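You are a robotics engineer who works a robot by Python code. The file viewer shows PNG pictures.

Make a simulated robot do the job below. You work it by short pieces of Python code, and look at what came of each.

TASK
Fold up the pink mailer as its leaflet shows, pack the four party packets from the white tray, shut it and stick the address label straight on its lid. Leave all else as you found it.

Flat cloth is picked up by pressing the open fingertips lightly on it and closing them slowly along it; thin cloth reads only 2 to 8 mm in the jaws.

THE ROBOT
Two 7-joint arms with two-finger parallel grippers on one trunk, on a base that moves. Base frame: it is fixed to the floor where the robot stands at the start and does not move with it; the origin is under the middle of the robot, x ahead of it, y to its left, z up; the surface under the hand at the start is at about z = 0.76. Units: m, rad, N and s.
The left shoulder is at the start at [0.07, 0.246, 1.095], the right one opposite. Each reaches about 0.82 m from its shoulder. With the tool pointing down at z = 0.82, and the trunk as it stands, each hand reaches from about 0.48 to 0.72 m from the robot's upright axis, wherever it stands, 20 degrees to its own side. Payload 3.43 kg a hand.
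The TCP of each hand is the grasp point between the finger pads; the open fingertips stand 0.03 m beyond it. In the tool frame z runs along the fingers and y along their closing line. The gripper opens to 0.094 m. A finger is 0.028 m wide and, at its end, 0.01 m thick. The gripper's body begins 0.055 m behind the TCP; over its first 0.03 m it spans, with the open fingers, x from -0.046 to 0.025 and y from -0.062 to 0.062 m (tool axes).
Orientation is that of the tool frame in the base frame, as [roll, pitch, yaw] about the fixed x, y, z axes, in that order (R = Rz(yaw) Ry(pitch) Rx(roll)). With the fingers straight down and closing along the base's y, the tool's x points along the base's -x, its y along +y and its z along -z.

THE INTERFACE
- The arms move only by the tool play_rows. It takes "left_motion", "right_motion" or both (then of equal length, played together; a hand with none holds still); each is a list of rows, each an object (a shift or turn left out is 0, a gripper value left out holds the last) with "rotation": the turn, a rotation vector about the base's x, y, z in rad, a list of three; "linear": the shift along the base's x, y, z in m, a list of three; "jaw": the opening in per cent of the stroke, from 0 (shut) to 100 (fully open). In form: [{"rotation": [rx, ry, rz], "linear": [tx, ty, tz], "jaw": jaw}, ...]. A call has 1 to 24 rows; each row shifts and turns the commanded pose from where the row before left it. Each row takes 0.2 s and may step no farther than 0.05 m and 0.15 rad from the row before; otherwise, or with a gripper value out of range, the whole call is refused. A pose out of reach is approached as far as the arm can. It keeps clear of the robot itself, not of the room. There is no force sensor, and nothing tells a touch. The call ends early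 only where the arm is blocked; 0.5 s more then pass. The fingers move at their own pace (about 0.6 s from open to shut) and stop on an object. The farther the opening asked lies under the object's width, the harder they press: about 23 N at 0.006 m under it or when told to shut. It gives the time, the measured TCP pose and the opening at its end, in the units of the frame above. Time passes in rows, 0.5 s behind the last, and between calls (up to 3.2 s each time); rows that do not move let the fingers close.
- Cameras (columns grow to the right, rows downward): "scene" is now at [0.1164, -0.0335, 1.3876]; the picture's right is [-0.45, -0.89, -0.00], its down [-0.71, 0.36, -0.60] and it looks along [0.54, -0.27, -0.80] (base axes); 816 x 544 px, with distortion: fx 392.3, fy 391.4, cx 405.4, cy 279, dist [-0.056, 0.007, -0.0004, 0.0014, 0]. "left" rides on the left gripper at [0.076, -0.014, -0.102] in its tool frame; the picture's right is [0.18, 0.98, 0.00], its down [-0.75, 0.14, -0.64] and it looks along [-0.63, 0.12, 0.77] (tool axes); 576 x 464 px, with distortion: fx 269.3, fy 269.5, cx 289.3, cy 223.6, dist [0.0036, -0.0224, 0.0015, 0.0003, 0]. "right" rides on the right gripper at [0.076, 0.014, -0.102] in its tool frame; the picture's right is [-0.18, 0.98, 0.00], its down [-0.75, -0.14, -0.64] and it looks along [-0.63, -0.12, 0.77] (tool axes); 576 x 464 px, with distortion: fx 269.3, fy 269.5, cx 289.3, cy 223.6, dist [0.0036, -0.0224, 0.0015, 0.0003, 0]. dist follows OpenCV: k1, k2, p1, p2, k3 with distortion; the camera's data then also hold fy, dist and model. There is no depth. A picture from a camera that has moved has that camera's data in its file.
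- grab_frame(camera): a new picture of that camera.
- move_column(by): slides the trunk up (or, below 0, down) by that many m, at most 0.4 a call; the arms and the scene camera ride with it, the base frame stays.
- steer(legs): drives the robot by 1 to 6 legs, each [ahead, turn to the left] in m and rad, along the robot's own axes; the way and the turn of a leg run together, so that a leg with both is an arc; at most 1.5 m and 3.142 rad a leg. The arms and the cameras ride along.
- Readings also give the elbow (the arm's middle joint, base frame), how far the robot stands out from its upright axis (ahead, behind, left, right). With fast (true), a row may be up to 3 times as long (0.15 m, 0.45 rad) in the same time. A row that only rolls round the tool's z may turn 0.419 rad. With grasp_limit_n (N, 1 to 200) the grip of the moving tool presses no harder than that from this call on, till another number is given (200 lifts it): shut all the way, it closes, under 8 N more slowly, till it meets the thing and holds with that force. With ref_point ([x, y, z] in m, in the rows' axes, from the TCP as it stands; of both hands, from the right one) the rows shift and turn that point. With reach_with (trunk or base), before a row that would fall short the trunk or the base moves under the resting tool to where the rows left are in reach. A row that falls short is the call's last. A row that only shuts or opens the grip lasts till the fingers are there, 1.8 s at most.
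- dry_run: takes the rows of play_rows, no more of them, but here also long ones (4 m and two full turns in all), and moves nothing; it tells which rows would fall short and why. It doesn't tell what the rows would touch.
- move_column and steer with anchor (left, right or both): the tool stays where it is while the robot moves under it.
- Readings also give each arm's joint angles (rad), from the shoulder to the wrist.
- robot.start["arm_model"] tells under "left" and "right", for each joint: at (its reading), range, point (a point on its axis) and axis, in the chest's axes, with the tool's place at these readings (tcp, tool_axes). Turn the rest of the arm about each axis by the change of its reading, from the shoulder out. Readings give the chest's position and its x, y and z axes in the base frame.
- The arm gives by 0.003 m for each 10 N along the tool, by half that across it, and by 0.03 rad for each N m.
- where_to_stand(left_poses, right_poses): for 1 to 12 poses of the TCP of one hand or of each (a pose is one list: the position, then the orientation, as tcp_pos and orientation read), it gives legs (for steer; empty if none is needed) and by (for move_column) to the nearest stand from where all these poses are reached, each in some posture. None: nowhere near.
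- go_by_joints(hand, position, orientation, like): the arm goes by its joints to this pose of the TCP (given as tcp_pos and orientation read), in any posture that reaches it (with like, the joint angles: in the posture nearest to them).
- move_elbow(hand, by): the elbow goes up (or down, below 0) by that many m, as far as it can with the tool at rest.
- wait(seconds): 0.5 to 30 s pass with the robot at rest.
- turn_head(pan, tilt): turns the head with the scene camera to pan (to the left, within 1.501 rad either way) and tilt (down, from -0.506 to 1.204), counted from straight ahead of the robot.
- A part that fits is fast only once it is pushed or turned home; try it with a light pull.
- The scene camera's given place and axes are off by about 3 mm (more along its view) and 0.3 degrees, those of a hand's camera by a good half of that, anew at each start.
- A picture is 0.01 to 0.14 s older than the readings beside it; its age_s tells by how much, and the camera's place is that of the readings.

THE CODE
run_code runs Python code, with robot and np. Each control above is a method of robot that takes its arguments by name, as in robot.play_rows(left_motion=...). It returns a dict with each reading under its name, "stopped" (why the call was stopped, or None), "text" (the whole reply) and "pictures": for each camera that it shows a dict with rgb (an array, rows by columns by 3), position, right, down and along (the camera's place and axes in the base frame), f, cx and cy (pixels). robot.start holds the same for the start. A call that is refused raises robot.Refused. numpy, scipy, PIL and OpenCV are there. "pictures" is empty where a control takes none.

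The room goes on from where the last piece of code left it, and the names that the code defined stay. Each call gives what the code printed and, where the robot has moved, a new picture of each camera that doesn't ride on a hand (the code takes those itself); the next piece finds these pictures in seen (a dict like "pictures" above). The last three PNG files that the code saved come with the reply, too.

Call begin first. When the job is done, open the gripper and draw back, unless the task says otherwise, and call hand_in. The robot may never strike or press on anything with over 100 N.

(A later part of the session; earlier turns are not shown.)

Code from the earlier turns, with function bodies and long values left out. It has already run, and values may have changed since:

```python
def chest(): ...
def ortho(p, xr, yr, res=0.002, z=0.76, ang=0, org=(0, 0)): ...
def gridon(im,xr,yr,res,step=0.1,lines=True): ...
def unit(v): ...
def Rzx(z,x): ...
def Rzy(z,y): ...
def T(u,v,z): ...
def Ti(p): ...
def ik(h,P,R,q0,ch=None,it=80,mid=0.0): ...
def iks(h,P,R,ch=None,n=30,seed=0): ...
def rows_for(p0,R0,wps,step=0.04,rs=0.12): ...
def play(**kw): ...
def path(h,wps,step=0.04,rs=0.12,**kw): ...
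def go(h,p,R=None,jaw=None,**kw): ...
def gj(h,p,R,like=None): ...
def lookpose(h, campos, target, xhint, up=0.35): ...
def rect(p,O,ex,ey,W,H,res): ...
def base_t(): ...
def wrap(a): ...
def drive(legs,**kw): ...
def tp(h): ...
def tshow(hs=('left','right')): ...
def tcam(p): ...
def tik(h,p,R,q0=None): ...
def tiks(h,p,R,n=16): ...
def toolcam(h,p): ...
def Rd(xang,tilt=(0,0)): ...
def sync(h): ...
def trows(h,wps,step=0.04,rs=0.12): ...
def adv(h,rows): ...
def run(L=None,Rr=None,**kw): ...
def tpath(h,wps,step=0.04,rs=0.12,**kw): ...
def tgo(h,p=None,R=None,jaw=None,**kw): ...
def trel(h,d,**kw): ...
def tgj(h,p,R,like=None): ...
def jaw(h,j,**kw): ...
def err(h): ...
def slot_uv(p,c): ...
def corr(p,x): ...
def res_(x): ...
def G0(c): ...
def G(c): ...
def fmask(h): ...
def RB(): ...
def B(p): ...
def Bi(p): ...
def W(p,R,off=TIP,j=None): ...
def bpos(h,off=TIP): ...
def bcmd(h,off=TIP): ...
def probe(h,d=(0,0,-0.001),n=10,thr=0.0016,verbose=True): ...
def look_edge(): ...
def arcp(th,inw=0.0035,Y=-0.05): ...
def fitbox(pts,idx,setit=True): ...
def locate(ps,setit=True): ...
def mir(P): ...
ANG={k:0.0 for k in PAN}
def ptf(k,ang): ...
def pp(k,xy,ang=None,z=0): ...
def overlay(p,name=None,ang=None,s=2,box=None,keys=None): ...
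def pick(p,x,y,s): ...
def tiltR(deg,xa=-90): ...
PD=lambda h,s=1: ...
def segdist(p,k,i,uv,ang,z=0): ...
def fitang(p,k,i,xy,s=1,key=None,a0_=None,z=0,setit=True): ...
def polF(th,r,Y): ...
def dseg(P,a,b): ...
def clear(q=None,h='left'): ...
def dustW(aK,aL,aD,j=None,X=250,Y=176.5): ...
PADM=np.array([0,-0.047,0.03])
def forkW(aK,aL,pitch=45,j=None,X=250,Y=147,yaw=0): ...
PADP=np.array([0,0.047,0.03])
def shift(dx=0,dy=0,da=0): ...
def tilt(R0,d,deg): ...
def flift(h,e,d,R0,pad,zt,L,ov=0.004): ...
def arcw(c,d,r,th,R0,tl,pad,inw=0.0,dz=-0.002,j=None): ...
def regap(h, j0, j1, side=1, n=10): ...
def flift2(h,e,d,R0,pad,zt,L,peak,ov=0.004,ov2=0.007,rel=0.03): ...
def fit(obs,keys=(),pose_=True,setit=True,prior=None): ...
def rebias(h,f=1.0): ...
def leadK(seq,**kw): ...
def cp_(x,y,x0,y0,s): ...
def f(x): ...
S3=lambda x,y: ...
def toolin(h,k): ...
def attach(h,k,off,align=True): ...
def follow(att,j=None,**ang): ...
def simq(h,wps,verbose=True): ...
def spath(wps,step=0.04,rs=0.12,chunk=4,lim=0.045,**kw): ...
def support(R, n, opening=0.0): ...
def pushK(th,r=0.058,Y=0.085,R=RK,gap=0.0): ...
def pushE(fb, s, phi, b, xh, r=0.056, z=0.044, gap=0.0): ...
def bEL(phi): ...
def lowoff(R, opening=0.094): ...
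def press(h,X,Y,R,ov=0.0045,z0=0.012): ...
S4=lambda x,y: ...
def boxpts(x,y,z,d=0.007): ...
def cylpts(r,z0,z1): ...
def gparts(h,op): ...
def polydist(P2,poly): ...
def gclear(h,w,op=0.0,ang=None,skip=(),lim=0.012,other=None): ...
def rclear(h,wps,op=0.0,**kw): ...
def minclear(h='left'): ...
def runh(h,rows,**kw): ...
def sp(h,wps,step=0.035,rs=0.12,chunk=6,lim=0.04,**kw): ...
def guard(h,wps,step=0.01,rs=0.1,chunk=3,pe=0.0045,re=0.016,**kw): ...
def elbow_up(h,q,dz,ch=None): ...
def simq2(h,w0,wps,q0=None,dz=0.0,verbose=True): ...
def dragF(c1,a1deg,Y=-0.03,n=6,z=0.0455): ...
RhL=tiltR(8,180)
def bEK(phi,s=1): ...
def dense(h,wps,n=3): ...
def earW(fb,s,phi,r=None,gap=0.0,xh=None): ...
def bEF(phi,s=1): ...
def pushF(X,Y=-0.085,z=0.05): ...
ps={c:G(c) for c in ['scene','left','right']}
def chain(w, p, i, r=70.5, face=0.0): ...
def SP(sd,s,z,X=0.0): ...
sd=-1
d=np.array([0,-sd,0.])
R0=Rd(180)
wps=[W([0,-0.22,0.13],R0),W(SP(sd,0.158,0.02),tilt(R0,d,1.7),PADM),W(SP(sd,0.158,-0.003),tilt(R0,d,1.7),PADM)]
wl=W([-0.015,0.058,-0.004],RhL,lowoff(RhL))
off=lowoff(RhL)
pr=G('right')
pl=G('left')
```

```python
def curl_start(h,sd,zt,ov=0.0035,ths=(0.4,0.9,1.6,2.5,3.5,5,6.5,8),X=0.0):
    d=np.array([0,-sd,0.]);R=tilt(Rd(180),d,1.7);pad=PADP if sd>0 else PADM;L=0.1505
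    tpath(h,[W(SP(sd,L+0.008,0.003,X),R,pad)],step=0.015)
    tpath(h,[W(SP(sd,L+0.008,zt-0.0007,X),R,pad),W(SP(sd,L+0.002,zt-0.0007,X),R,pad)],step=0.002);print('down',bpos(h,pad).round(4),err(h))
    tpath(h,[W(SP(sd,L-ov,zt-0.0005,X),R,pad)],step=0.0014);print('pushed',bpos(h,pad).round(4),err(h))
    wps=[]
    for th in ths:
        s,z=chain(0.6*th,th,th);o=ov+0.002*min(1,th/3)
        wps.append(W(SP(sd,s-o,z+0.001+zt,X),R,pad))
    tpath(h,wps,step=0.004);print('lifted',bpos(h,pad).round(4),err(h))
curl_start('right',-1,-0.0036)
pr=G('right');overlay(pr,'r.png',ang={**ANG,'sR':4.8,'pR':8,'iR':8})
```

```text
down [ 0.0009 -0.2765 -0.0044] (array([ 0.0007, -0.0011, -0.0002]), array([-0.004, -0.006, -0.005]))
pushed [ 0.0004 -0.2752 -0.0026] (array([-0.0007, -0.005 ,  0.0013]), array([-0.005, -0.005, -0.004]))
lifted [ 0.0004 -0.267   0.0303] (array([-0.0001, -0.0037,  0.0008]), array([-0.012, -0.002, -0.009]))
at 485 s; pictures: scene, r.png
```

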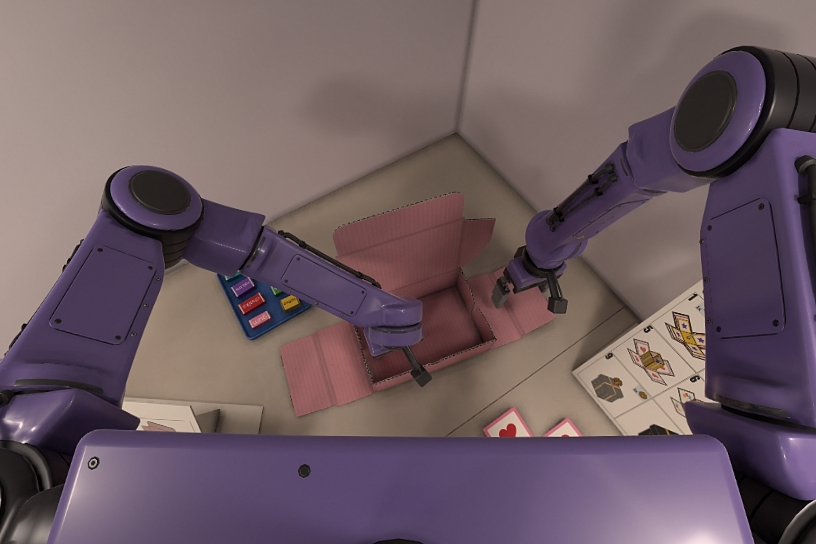

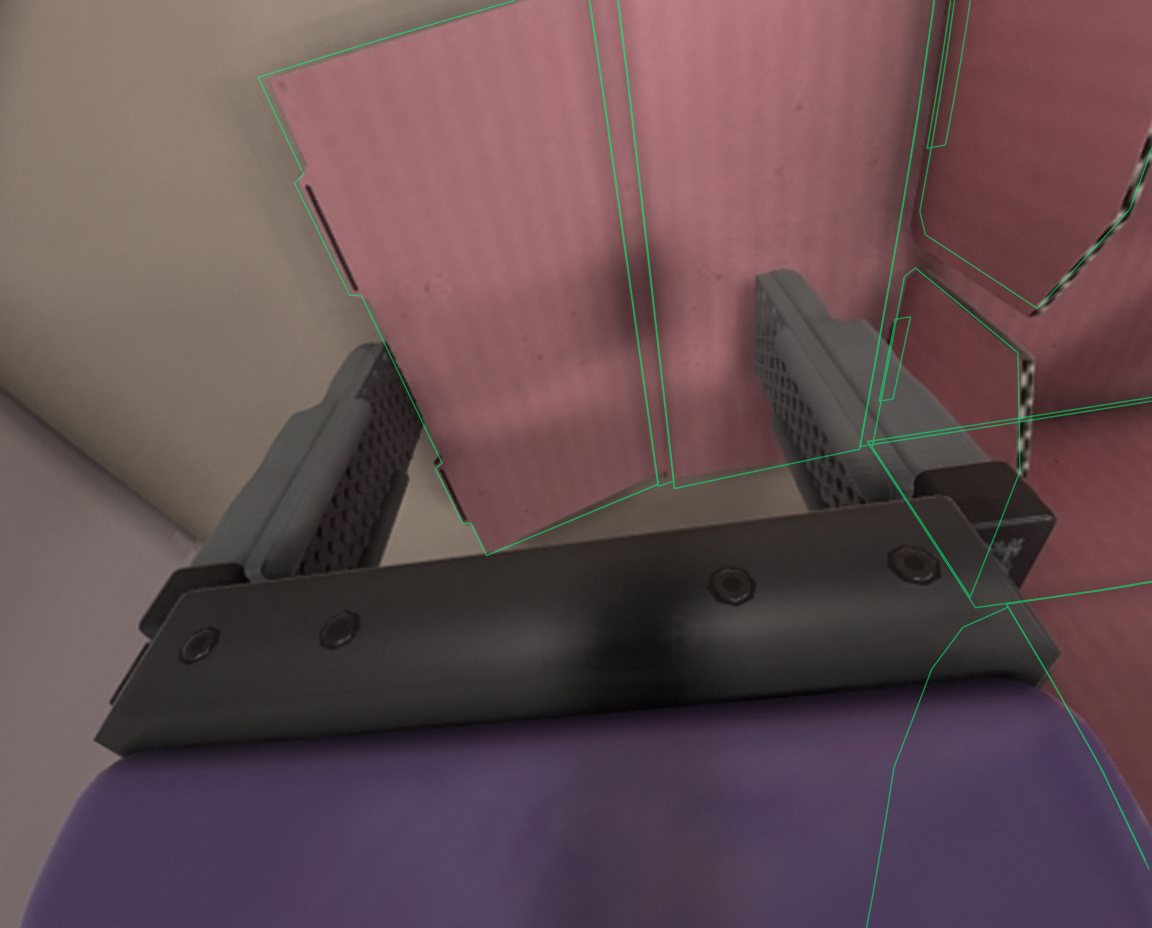

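```python
def curl_on(h,sd,zt,ths=(11,14,17,20,23,26,29,32,35),X=0.0):
    d=np.array([0,-sd,0.]);R=tilt(Rd(180),d,1.7);pad=PADP if sd>0 else PADM
    wps=[]
    for th in ths:
        s,z=chain(0.55*th,th,th);wps.append(W(SP(sd,s-0.0045,z+0.001+zt,X),R,pad))
    tpath(h,wps,step=0.012);print('curl',bpos(h,pad).round(4),err(h))
curl_on('right',-1,-0.0036,ths=(11,14,17,20,23,26,29,32,34))
pr=G('right');overlay(pr,'r.png',ang={**ANG,'sR':18.7,'pR':34,'iR':34})
```

```text
curl [-0.     -0.1954  0.095 ] (array([ 0.0002,  0.0008, -0.0006]), array([-0.002, -0.004, -0.004]))
at 487 s; pictures: scene, r.png
```

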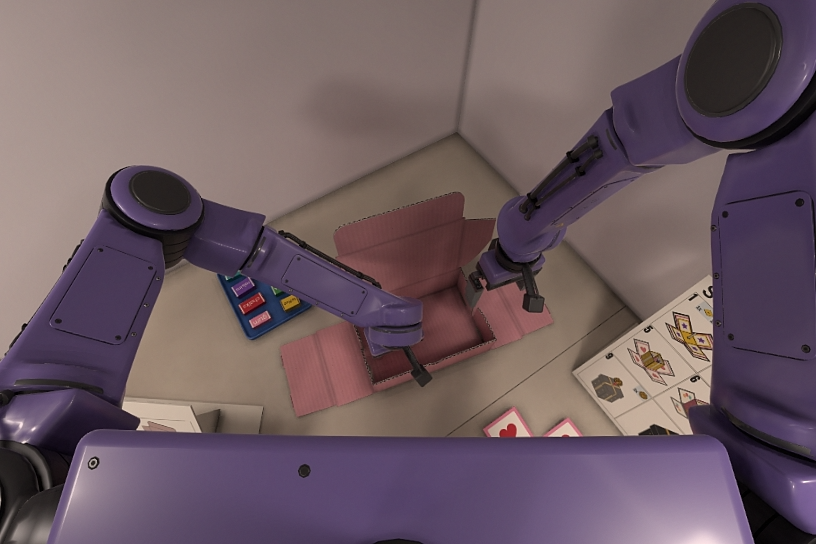

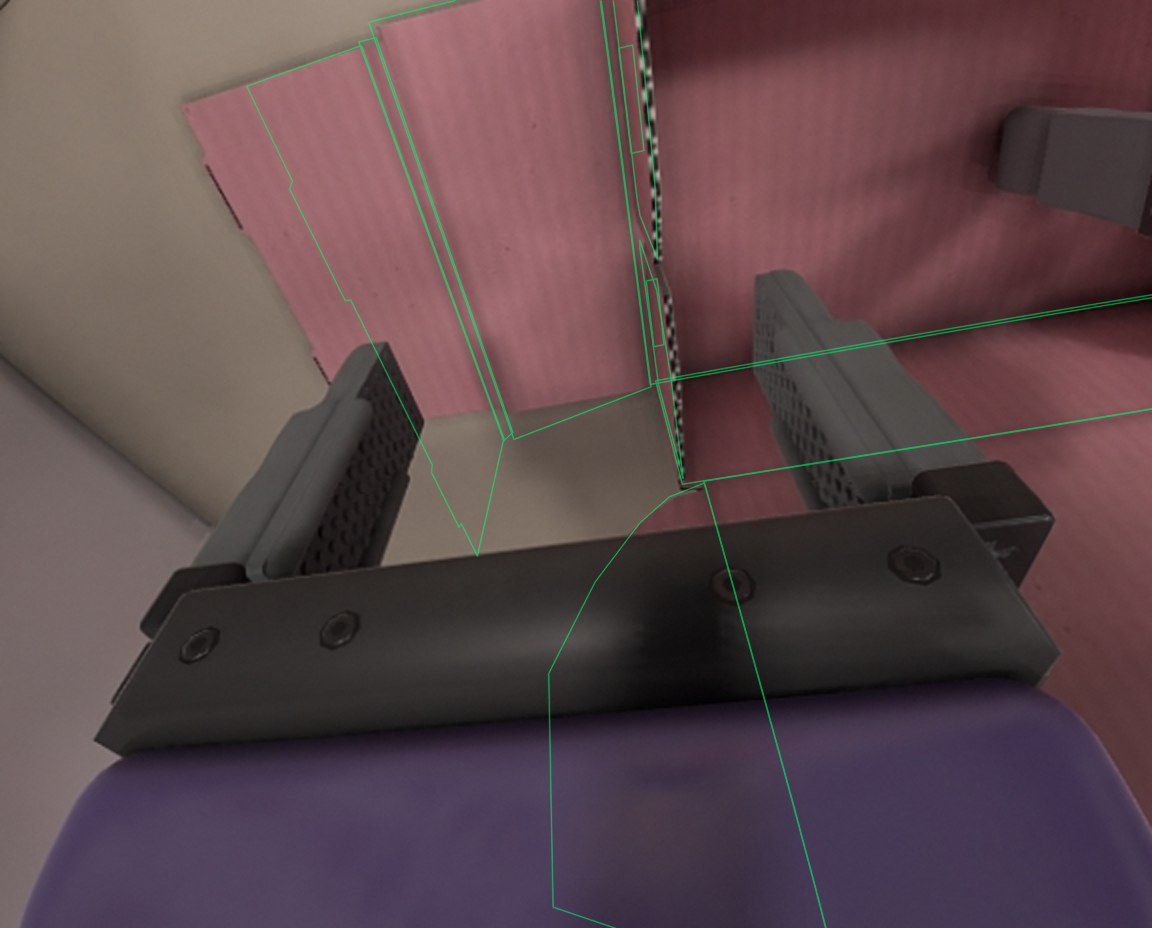

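```python
sp('right',[W(SP(sd,0.160,0.10),tilt(R0,d,1.7),PADM),W(SP(sd,0.162,0.035),tilt(R0,d,1.7),PADM)])
pr=G('right');overlay(pr,'r.png');pl=G('left');overlay(pl,'l.png')
```

```text
at 489 s; pictures: scene, r.png, l.png
```

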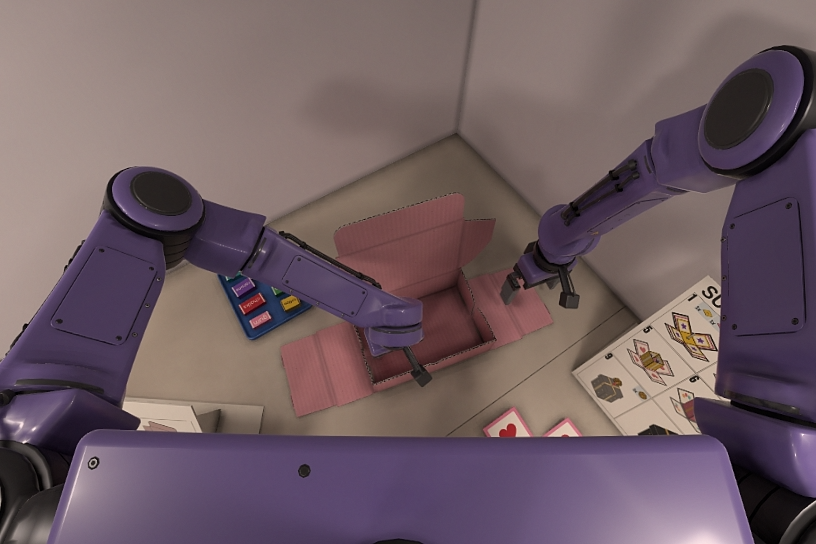

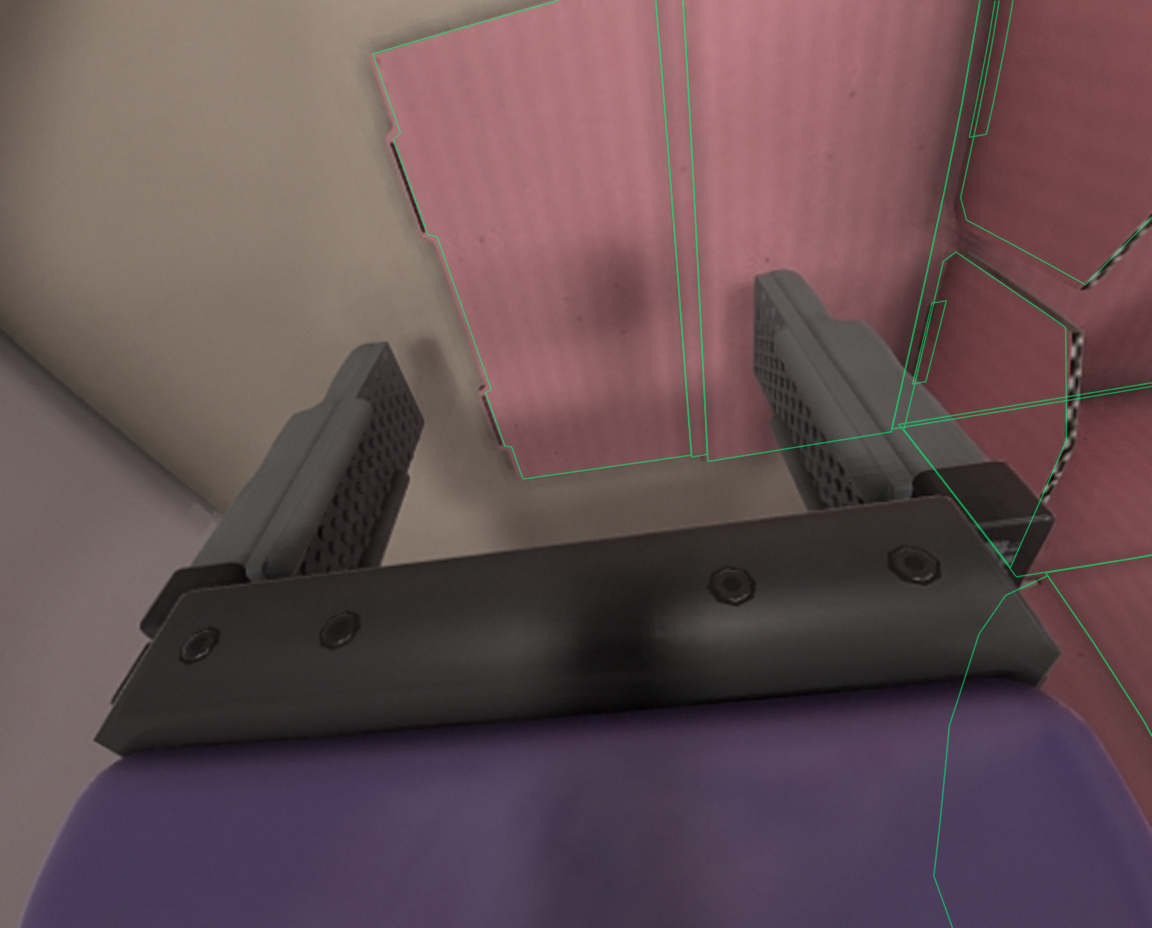

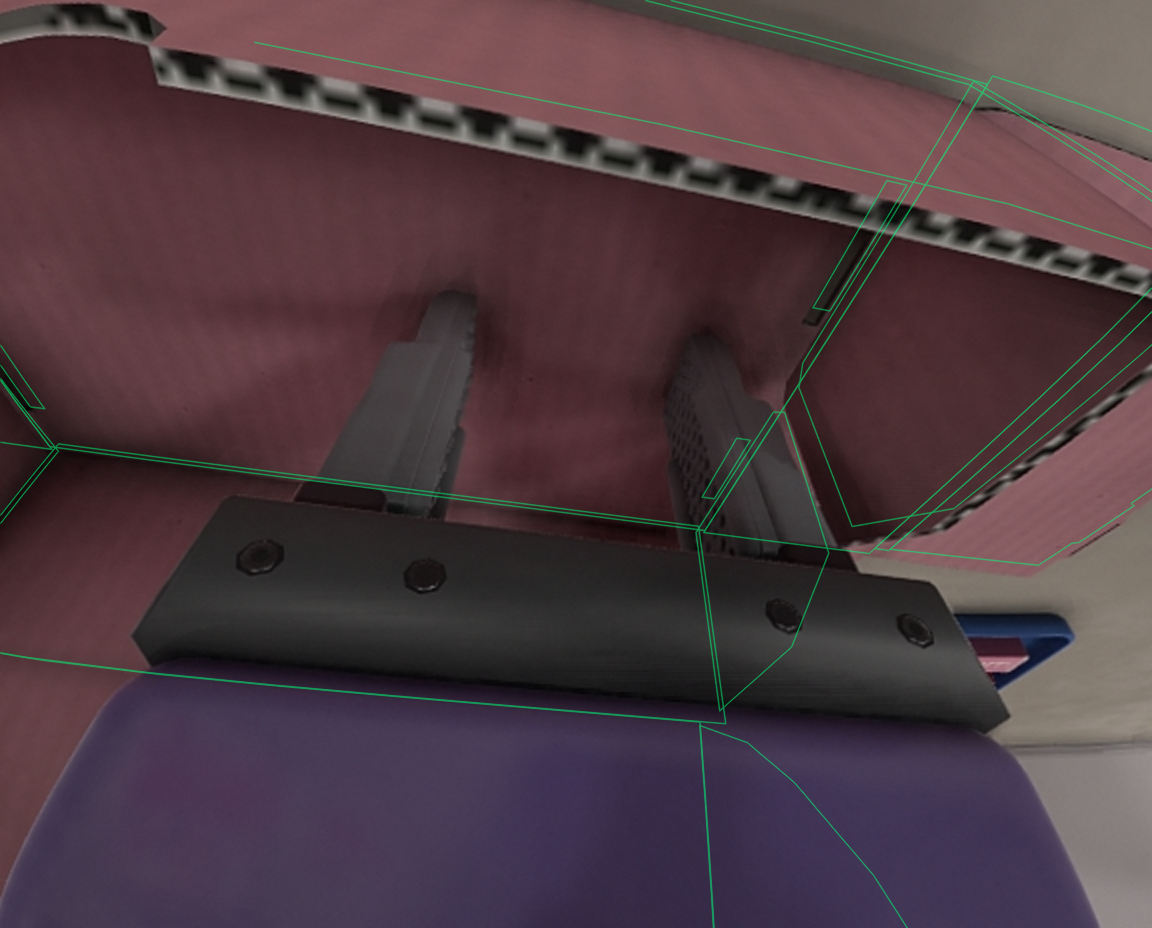

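```python
flift2('right',SP(sd,0.1505,0),d,Rd(180),PADM,-0.0036,0.0738,62,ov=0.004,ov2=0.0065)
pr=G('right');overlay(pr,'r.png',ang={**ANG,'sR':0,'pR':31,'iR':31});print(err('right'),err('left'))
```

```text
lifted [0.0009 0.039  0.0639] [-0.026 -0.002 -0.002]
(array([-0.0002, -0.0042,  0.004 ]), array([-0.026, -0.002, -0.002])) (array([0.0002, 0.0002, 0.0057]), array([-0.   , -0.003, -0.004]))
at 495 s; pictures: scene, r.png
```

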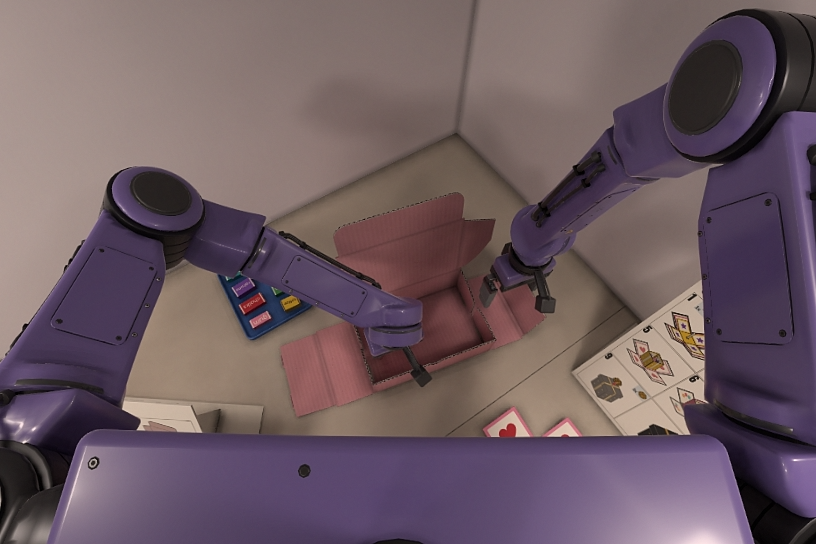

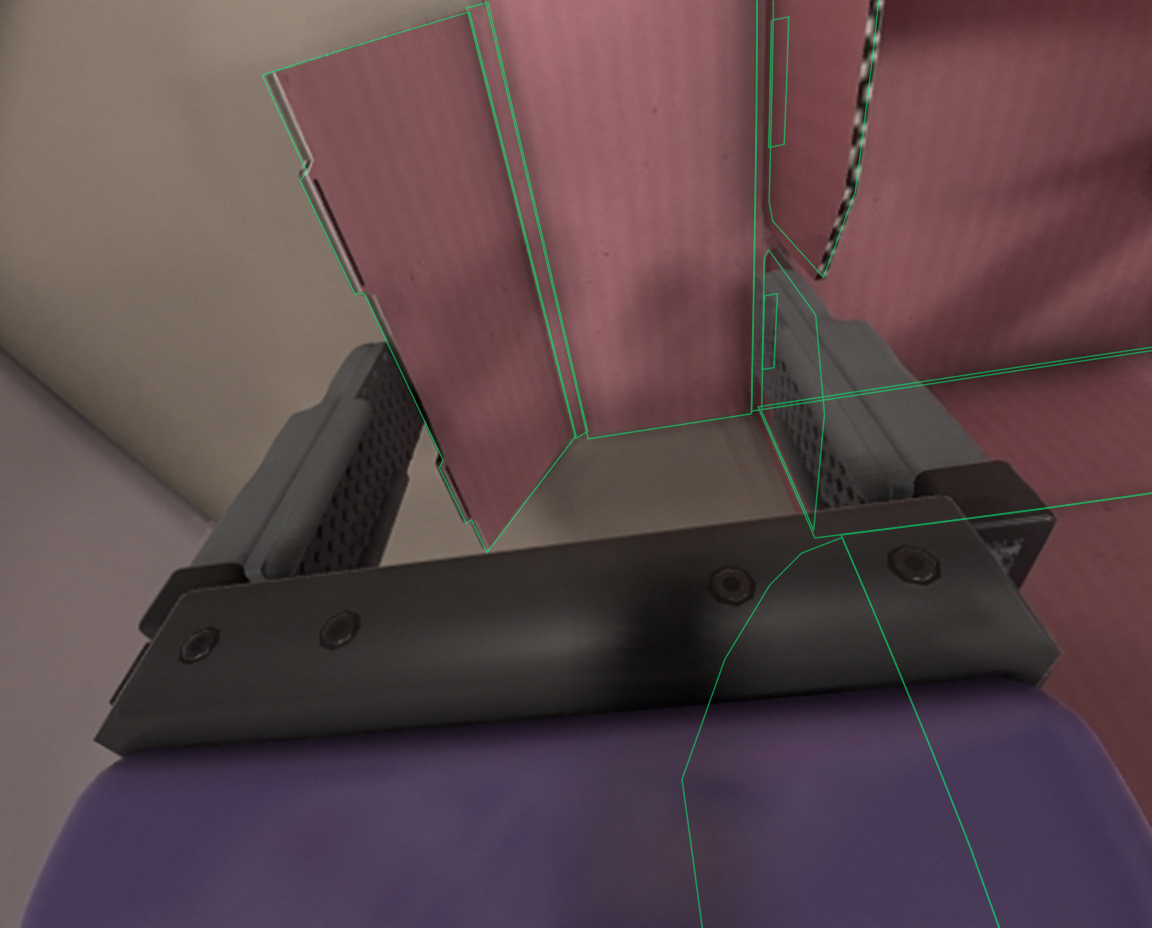

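```python
R17=tilt(Rd(180),d,1.7);wps=[]
for a,o in [(60,0.002),(52,0.001),(44,0.0),(36,-0.001),(28,-0.003),(20,-0.006),(10,-0.010)]:
    s,z=chain(0,a/2,a/2,70.5-o*1000);wps.append(W(SP(sd,s,z-0.002),R17,PADM))
tpath('right',wps,step=0.008)
pr=G('right');overlay(pr,'r.png',ang={**ANG,'sR':0,'pR':10,'iR':10});print(err('right'),bpos('right',PADM))
```

```text
(array([ 0.0006, -0.0005,  0.0002]), array([ 0.   , -0.003, -0.004])) [ 0.0006 -0.2826  0.0117]
at 498 s; pictures: scene, r.png
```

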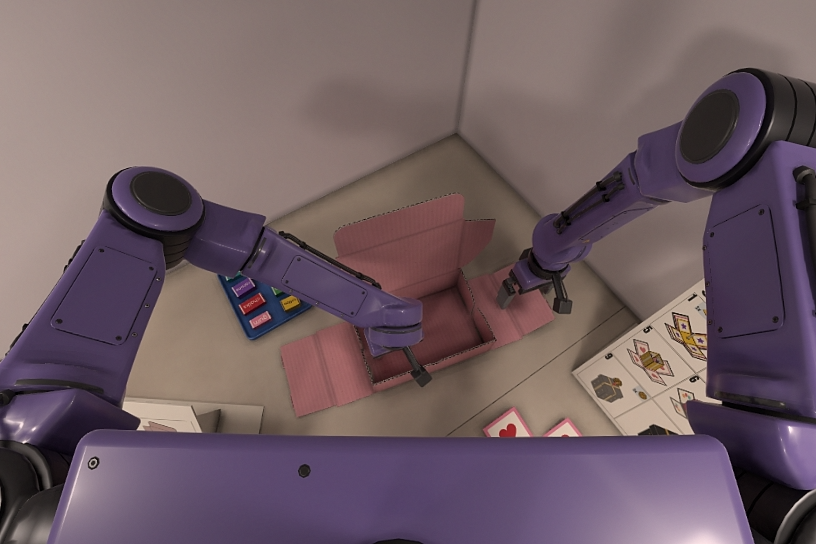

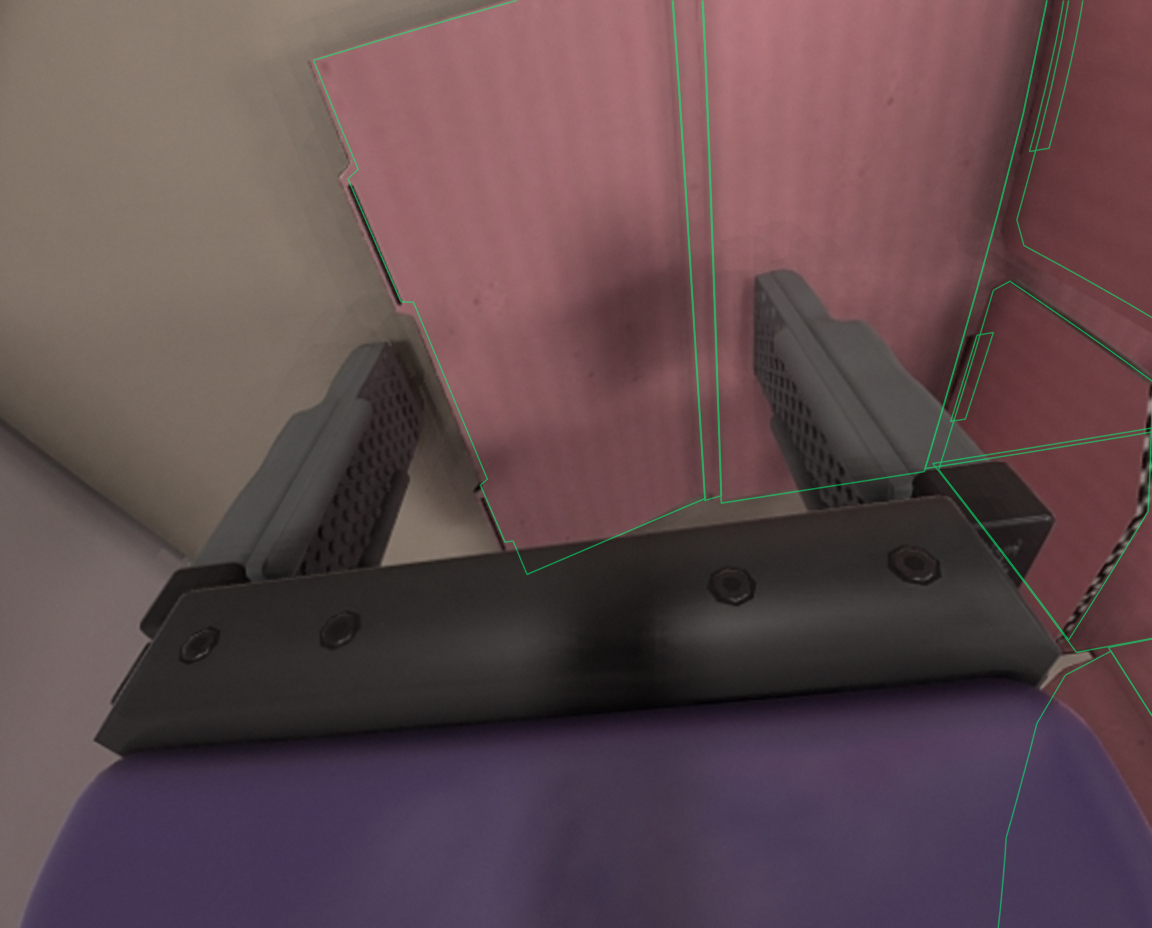

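```python
ANG.update(sR=0,pR=10,iR=10)
def padoff(sd,op): return np.array([0,sd*op/2,0.03])
def curl2(h,sd,X=0.0,a0=20):
    d=np.array([0,-sd,0.]);R=tilt(Rd(180),d,1.7);pad=padoff(sd,0.094);dz=0.017
    s,z=chain(0,a0/2,a0/2)
    tpath(h,[W(SP(sd,s+0.010,z-dz,X),R,pad),W(SP(sd,s+0.002,z-dz,X),R,pad)],step=0.005)
    wps=[]
    for w,th in [(1,11),(3,13),(5,15.5),(7.5,18),(10,21)]:
        s,z=chain(w,th,th,70.5,1);wps.append(W(SP(sd,s-0.001,z-dz,X),R,pad))
    tpath(h,wps,step=0.008);print(bpos(h,pad).round(4),err(h))
    regap(h,100,38,side=sd,n=10);pad=padoff(sd,0.0357);print(bpos(h,pad).round(4),err(h))
    wps=[]
    for w,th in [(12,24),(14,27),(16,30),(18,33),(20,35)]:
        s,z=chain(w,th,th,70.5,1);wps.append(W(SP(sd,s-0.001,z-dz,X),R,pad))
    tpath(h,wps,step=0.01);print(bpos(h,pad).round(4),err(h))
curl2('right',-1)
pr=G('right');overlay(pr,'r.png',ang={**ANG,'sR':20,'pR':35,'iR':35})
def ph2(sd,X=0.0,L=[(30,70,4),(42,70,8),(54,70,12),(66,71,16),(78,73,20),(88,76,20),(90,88,20),(90,100,20)]):
    d=np.array([0,-sd,0.]);out=[]
    for w,g,ps_ in L:
        s,z=chain(w,g/2,g/2,53,1);out.append(W(SP(sd,s,z,X),tilt(Rd(180),d,ps_),padoff(sd,0.0357)))
    return out
wl=tp('left')
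for w in ph2(-1): print(Bi(w[0]).round(3),gclear('right',w,0.0357,skip=('sR','pR','iR','table'),other=(wl,0.056)))
```

```text
[-0.0016 -0.2445  0.0533] (array([-0.0015,  0.    ,  0.0003]), array([-0.   , -0.002, -0.005]))
[ 0.0013 -0.2442  0.0525] (array([ 0.0013, -0.0003, -0.0006]), array([ 0.   ,  0.001, -0.003]))
[ 0.0003 -0.1967  0.0819] (array([ 0.0001, -0.0008, -0.0011]), array([-0.003, -0.001, -0.003]))
[-0.    -0.165  0.125] {}
[-0.    -0.147  0.136] {}
[ 0.    -0.126  0.143] {}
[ 0.    -0.105  0.143] {}
[ 0.    -0.083  0.138] {}
[ 0.    -0.065  0.128] {'other': 24}
[ 0.    -0.059  0.114] {'other': 19}
[ 0.    -0.059  0.103] {'other': 19}
at 507 s; pictures: scene, r.png
```

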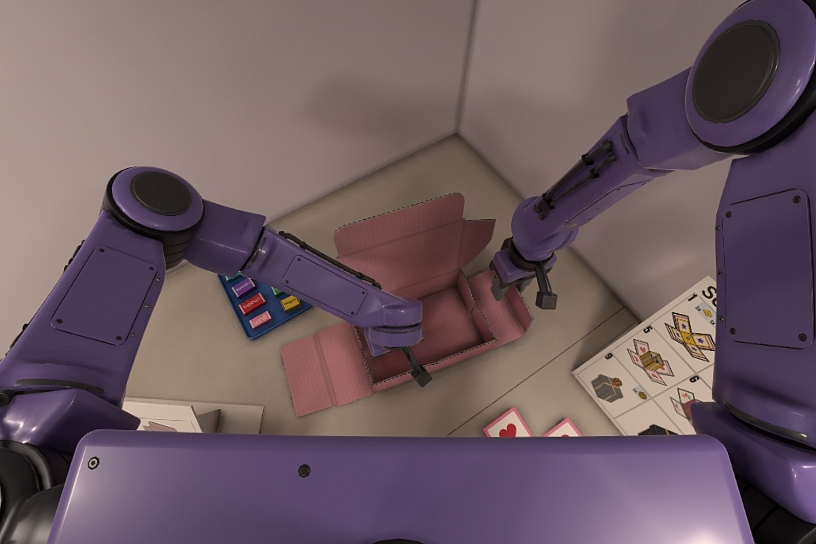

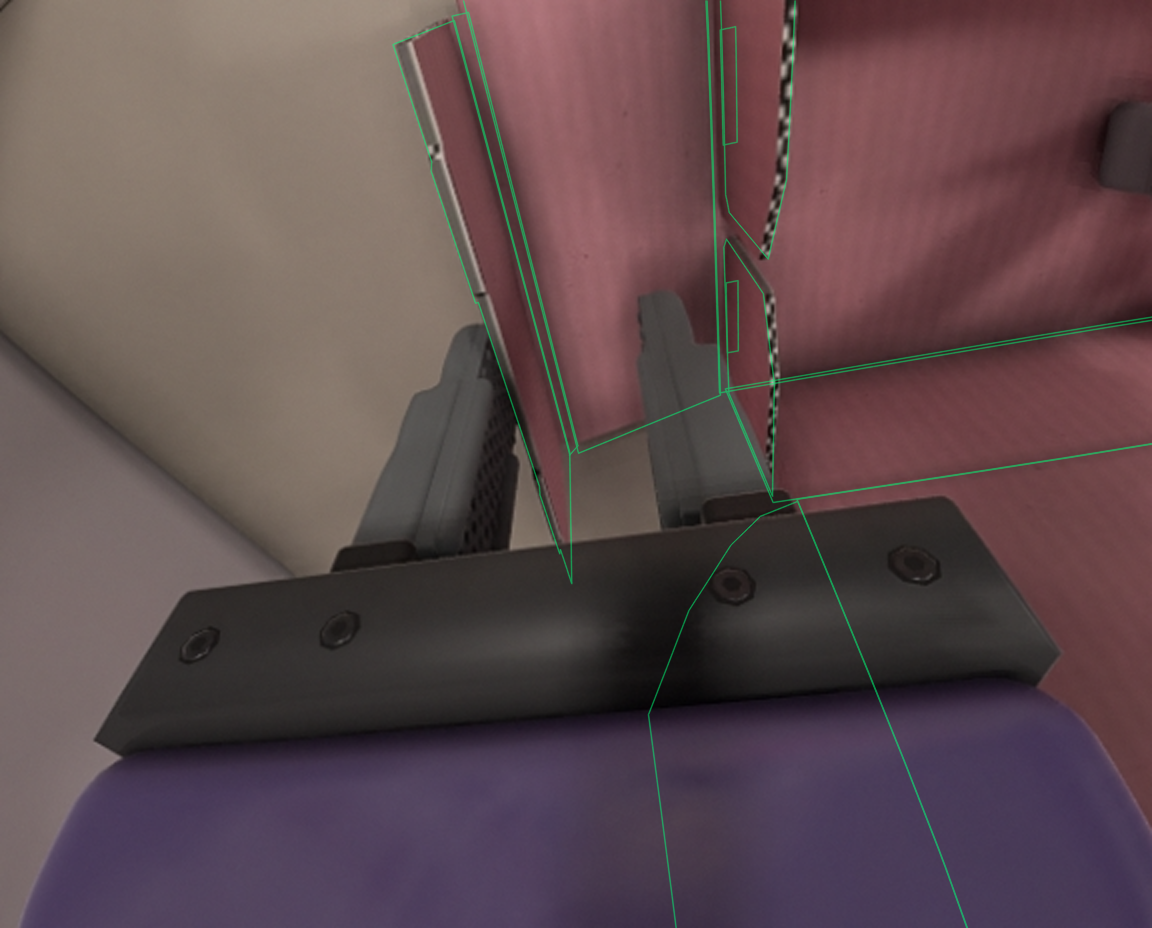

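```python
P2=ph2(-1)
ok=guard('right',P2[:5],step=0.012,chunk=3,pe=0.005,re=0.02);print(ok,err('right'))
pr=G('right');overlay(pr,'r.png',ang={**ANG,'sR':78,'pR':36.5,'iR':36.5});pl=G('left');overlay(pl,'l.png',ang={**ANG,'sR':78,'pR':36.5,'iR':36.5})
```

```text
True (array([ 0.0011, -0.0013, -0.0006]), array([-0.003, -0.001, -0.004]))
at 511 s; pictures: scene, r.png, l.png
```

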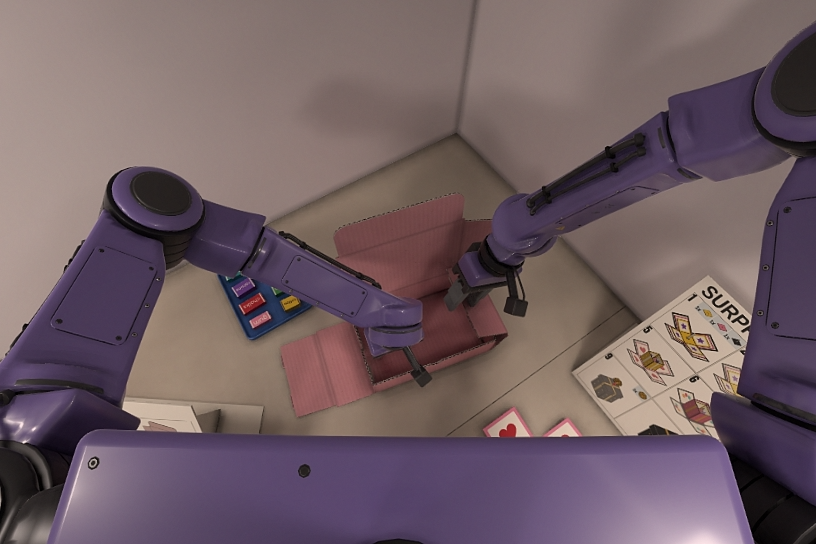

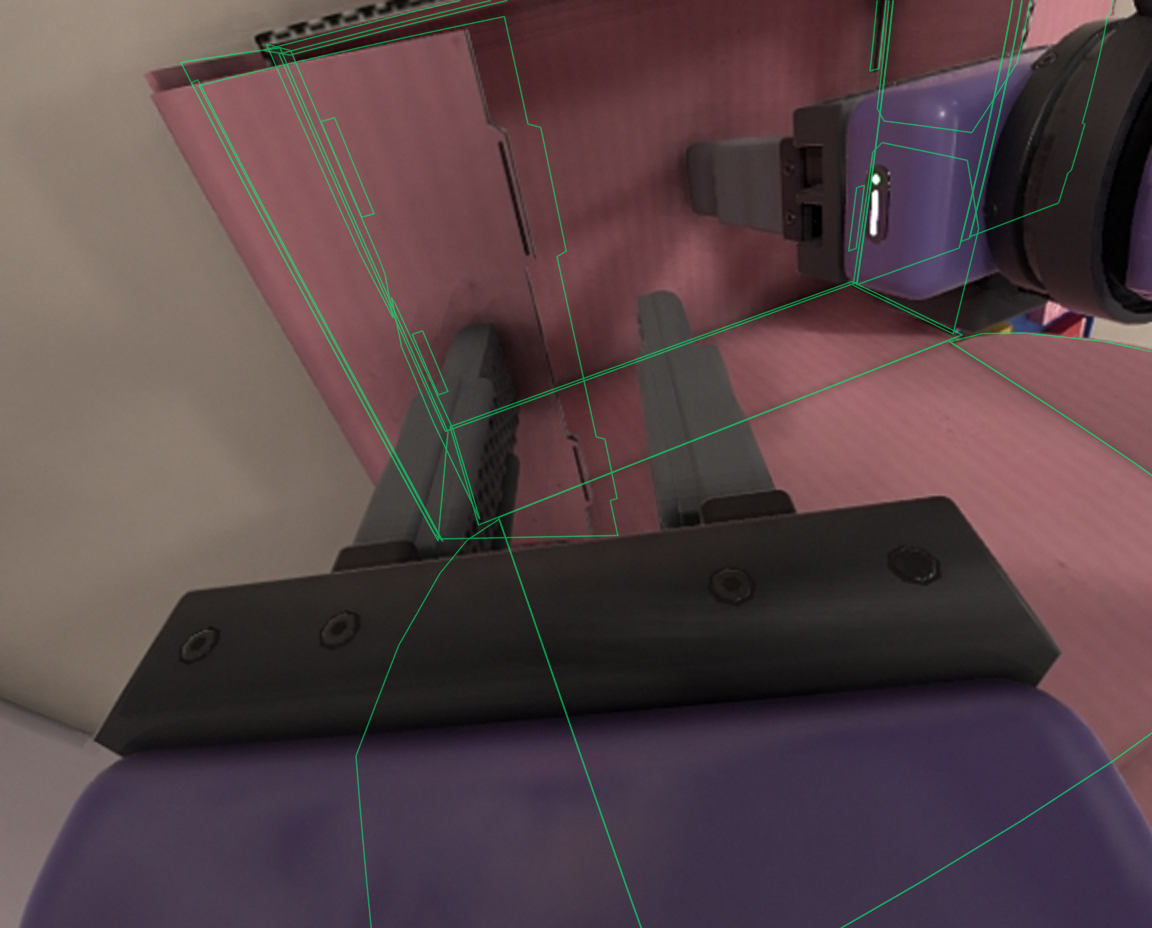

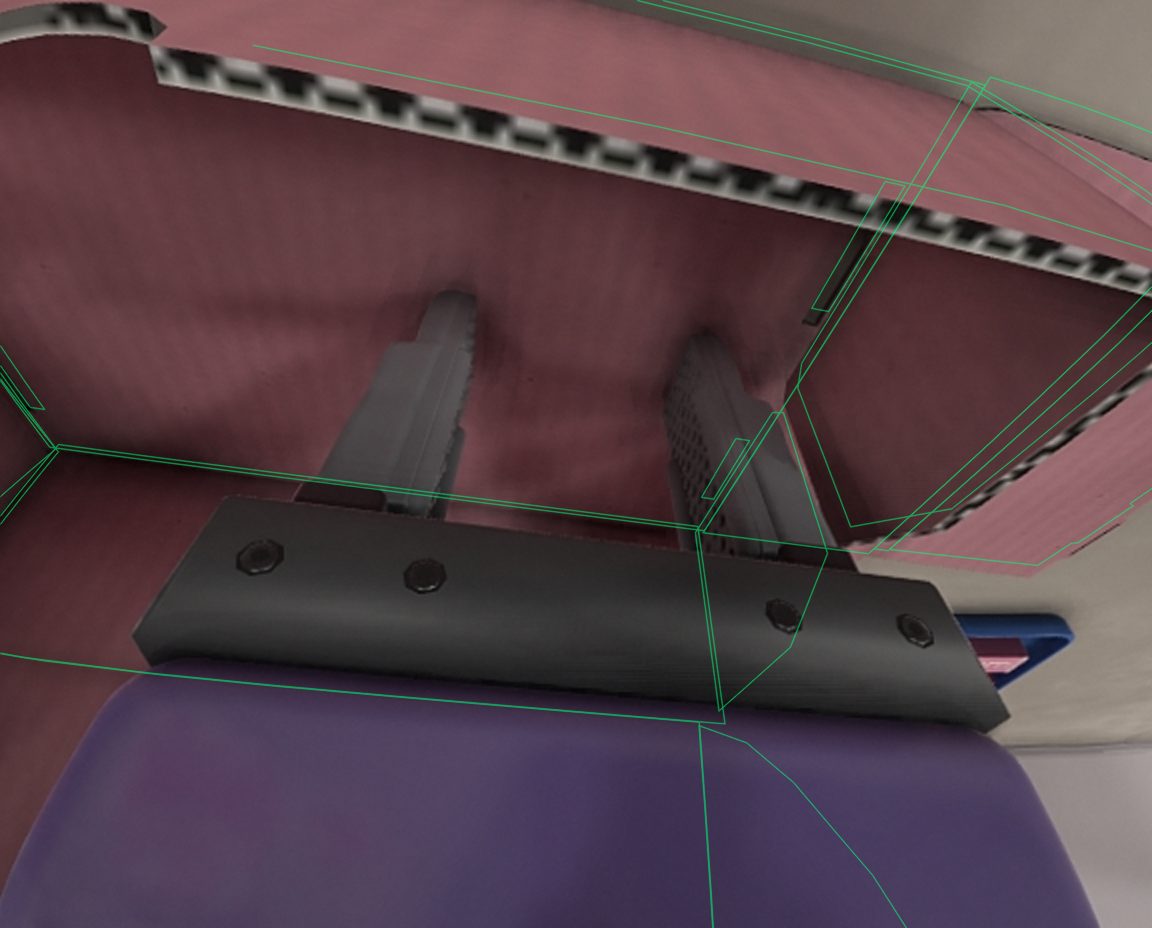

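```python
ANG.update(sR=72,pR=40,iR=40)
fit([(pr,'sR',(-81,-196.5),(146,75),2,-2),(pr,'iR',(-76,-203),(153,95),2,-2),(pr,'iR',(-74,-273.5),(466,31),2,-2),(pr,'iR',(-55,-276),(505,131),2,-2),(pr,'iR',(29,-276),(577,437),2,-2)],keys=('sR','pR','iR'),pose_=False,prior=[1,1,1,0.01,0.05,0.05])
def chainb(sd,h,off):
    P=bpos(h,off);k='iR' if sd<0 else 'iL';R,t=ptf(k,ANG);L=(P-t)@R;return (abs(L[1])*1000-203).round(1),(L[2]*1000).round(1)
print(chainb(-1,'right',padoff(-1,0.0357)))
overlay(pr,'r.png',s=3,box=(40,0,360,290));None
```

```text
box [ 0.5684 -0.5827] -12.0 d [0. 0. 0.] {'sR': np.float64(72.5), 'pR': np.float64(26.5), 'iR': np.float64(56.9)} res [-0.7 -0.5  0.5  0.9 -0.2 -1.3 -0.2  0.4  0.5 -0. ]
(np.float64(59.7), np.float64(-4.2))
at 511 s; pictures: r.png
```

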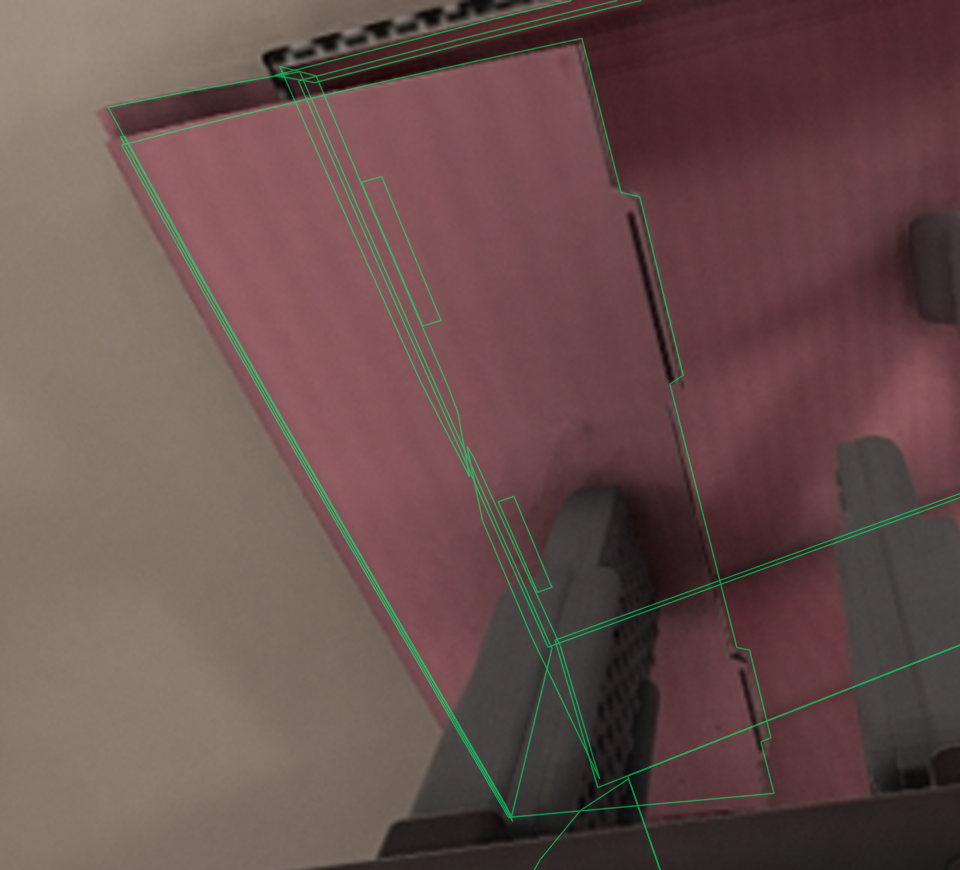

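```python
def phw(sd,L,r=59,X=0.0,op=0.0357,face=2.5):
    d=np.array([0,-sd,0.]);out=[]
    for w,g,ps_ in L:
        s,z=chain(w,g/2,g/2,r,face);out.append(W(SP(sd,s,z,X),tilt(Rd(180),d,ps_),padoff(sd,op)))
    return out
ok=guard('right',phw(-1,[(77,88,20),(80,96,20),(80,104,20)]),step=0.008,chunk=3,pe=0.005,re=0.02);print(ok,err('right'))
pr=G('right');overlay(pr,'r1.png',ang={**ANG,'sR':80,'pR':54,'iR':54})
ok=guard('right',phw(-1,[(76,90,20),(68,78,16),(58,66,12),(50,56,8),(42,47,4),(36,40,2)],r=57),step=0.012,chunk=4,pe=0.005,re=0.02);print(ok,err('right'))
pr=G('right');overlay(pr,'r.png',ang={**ANG,'sR':46,'pR':26,'iR':26})
```

```text
True (array([-0.0001, -0.0019,  0.0004]), array([-0.002,  0.001, -0.003]))
True (array([ 0.0031, -0.0003, -0.0023]), array([-0.001, -0.001, -0.001]))
at 517 s; pictures: scene, r1.png, r.png
```

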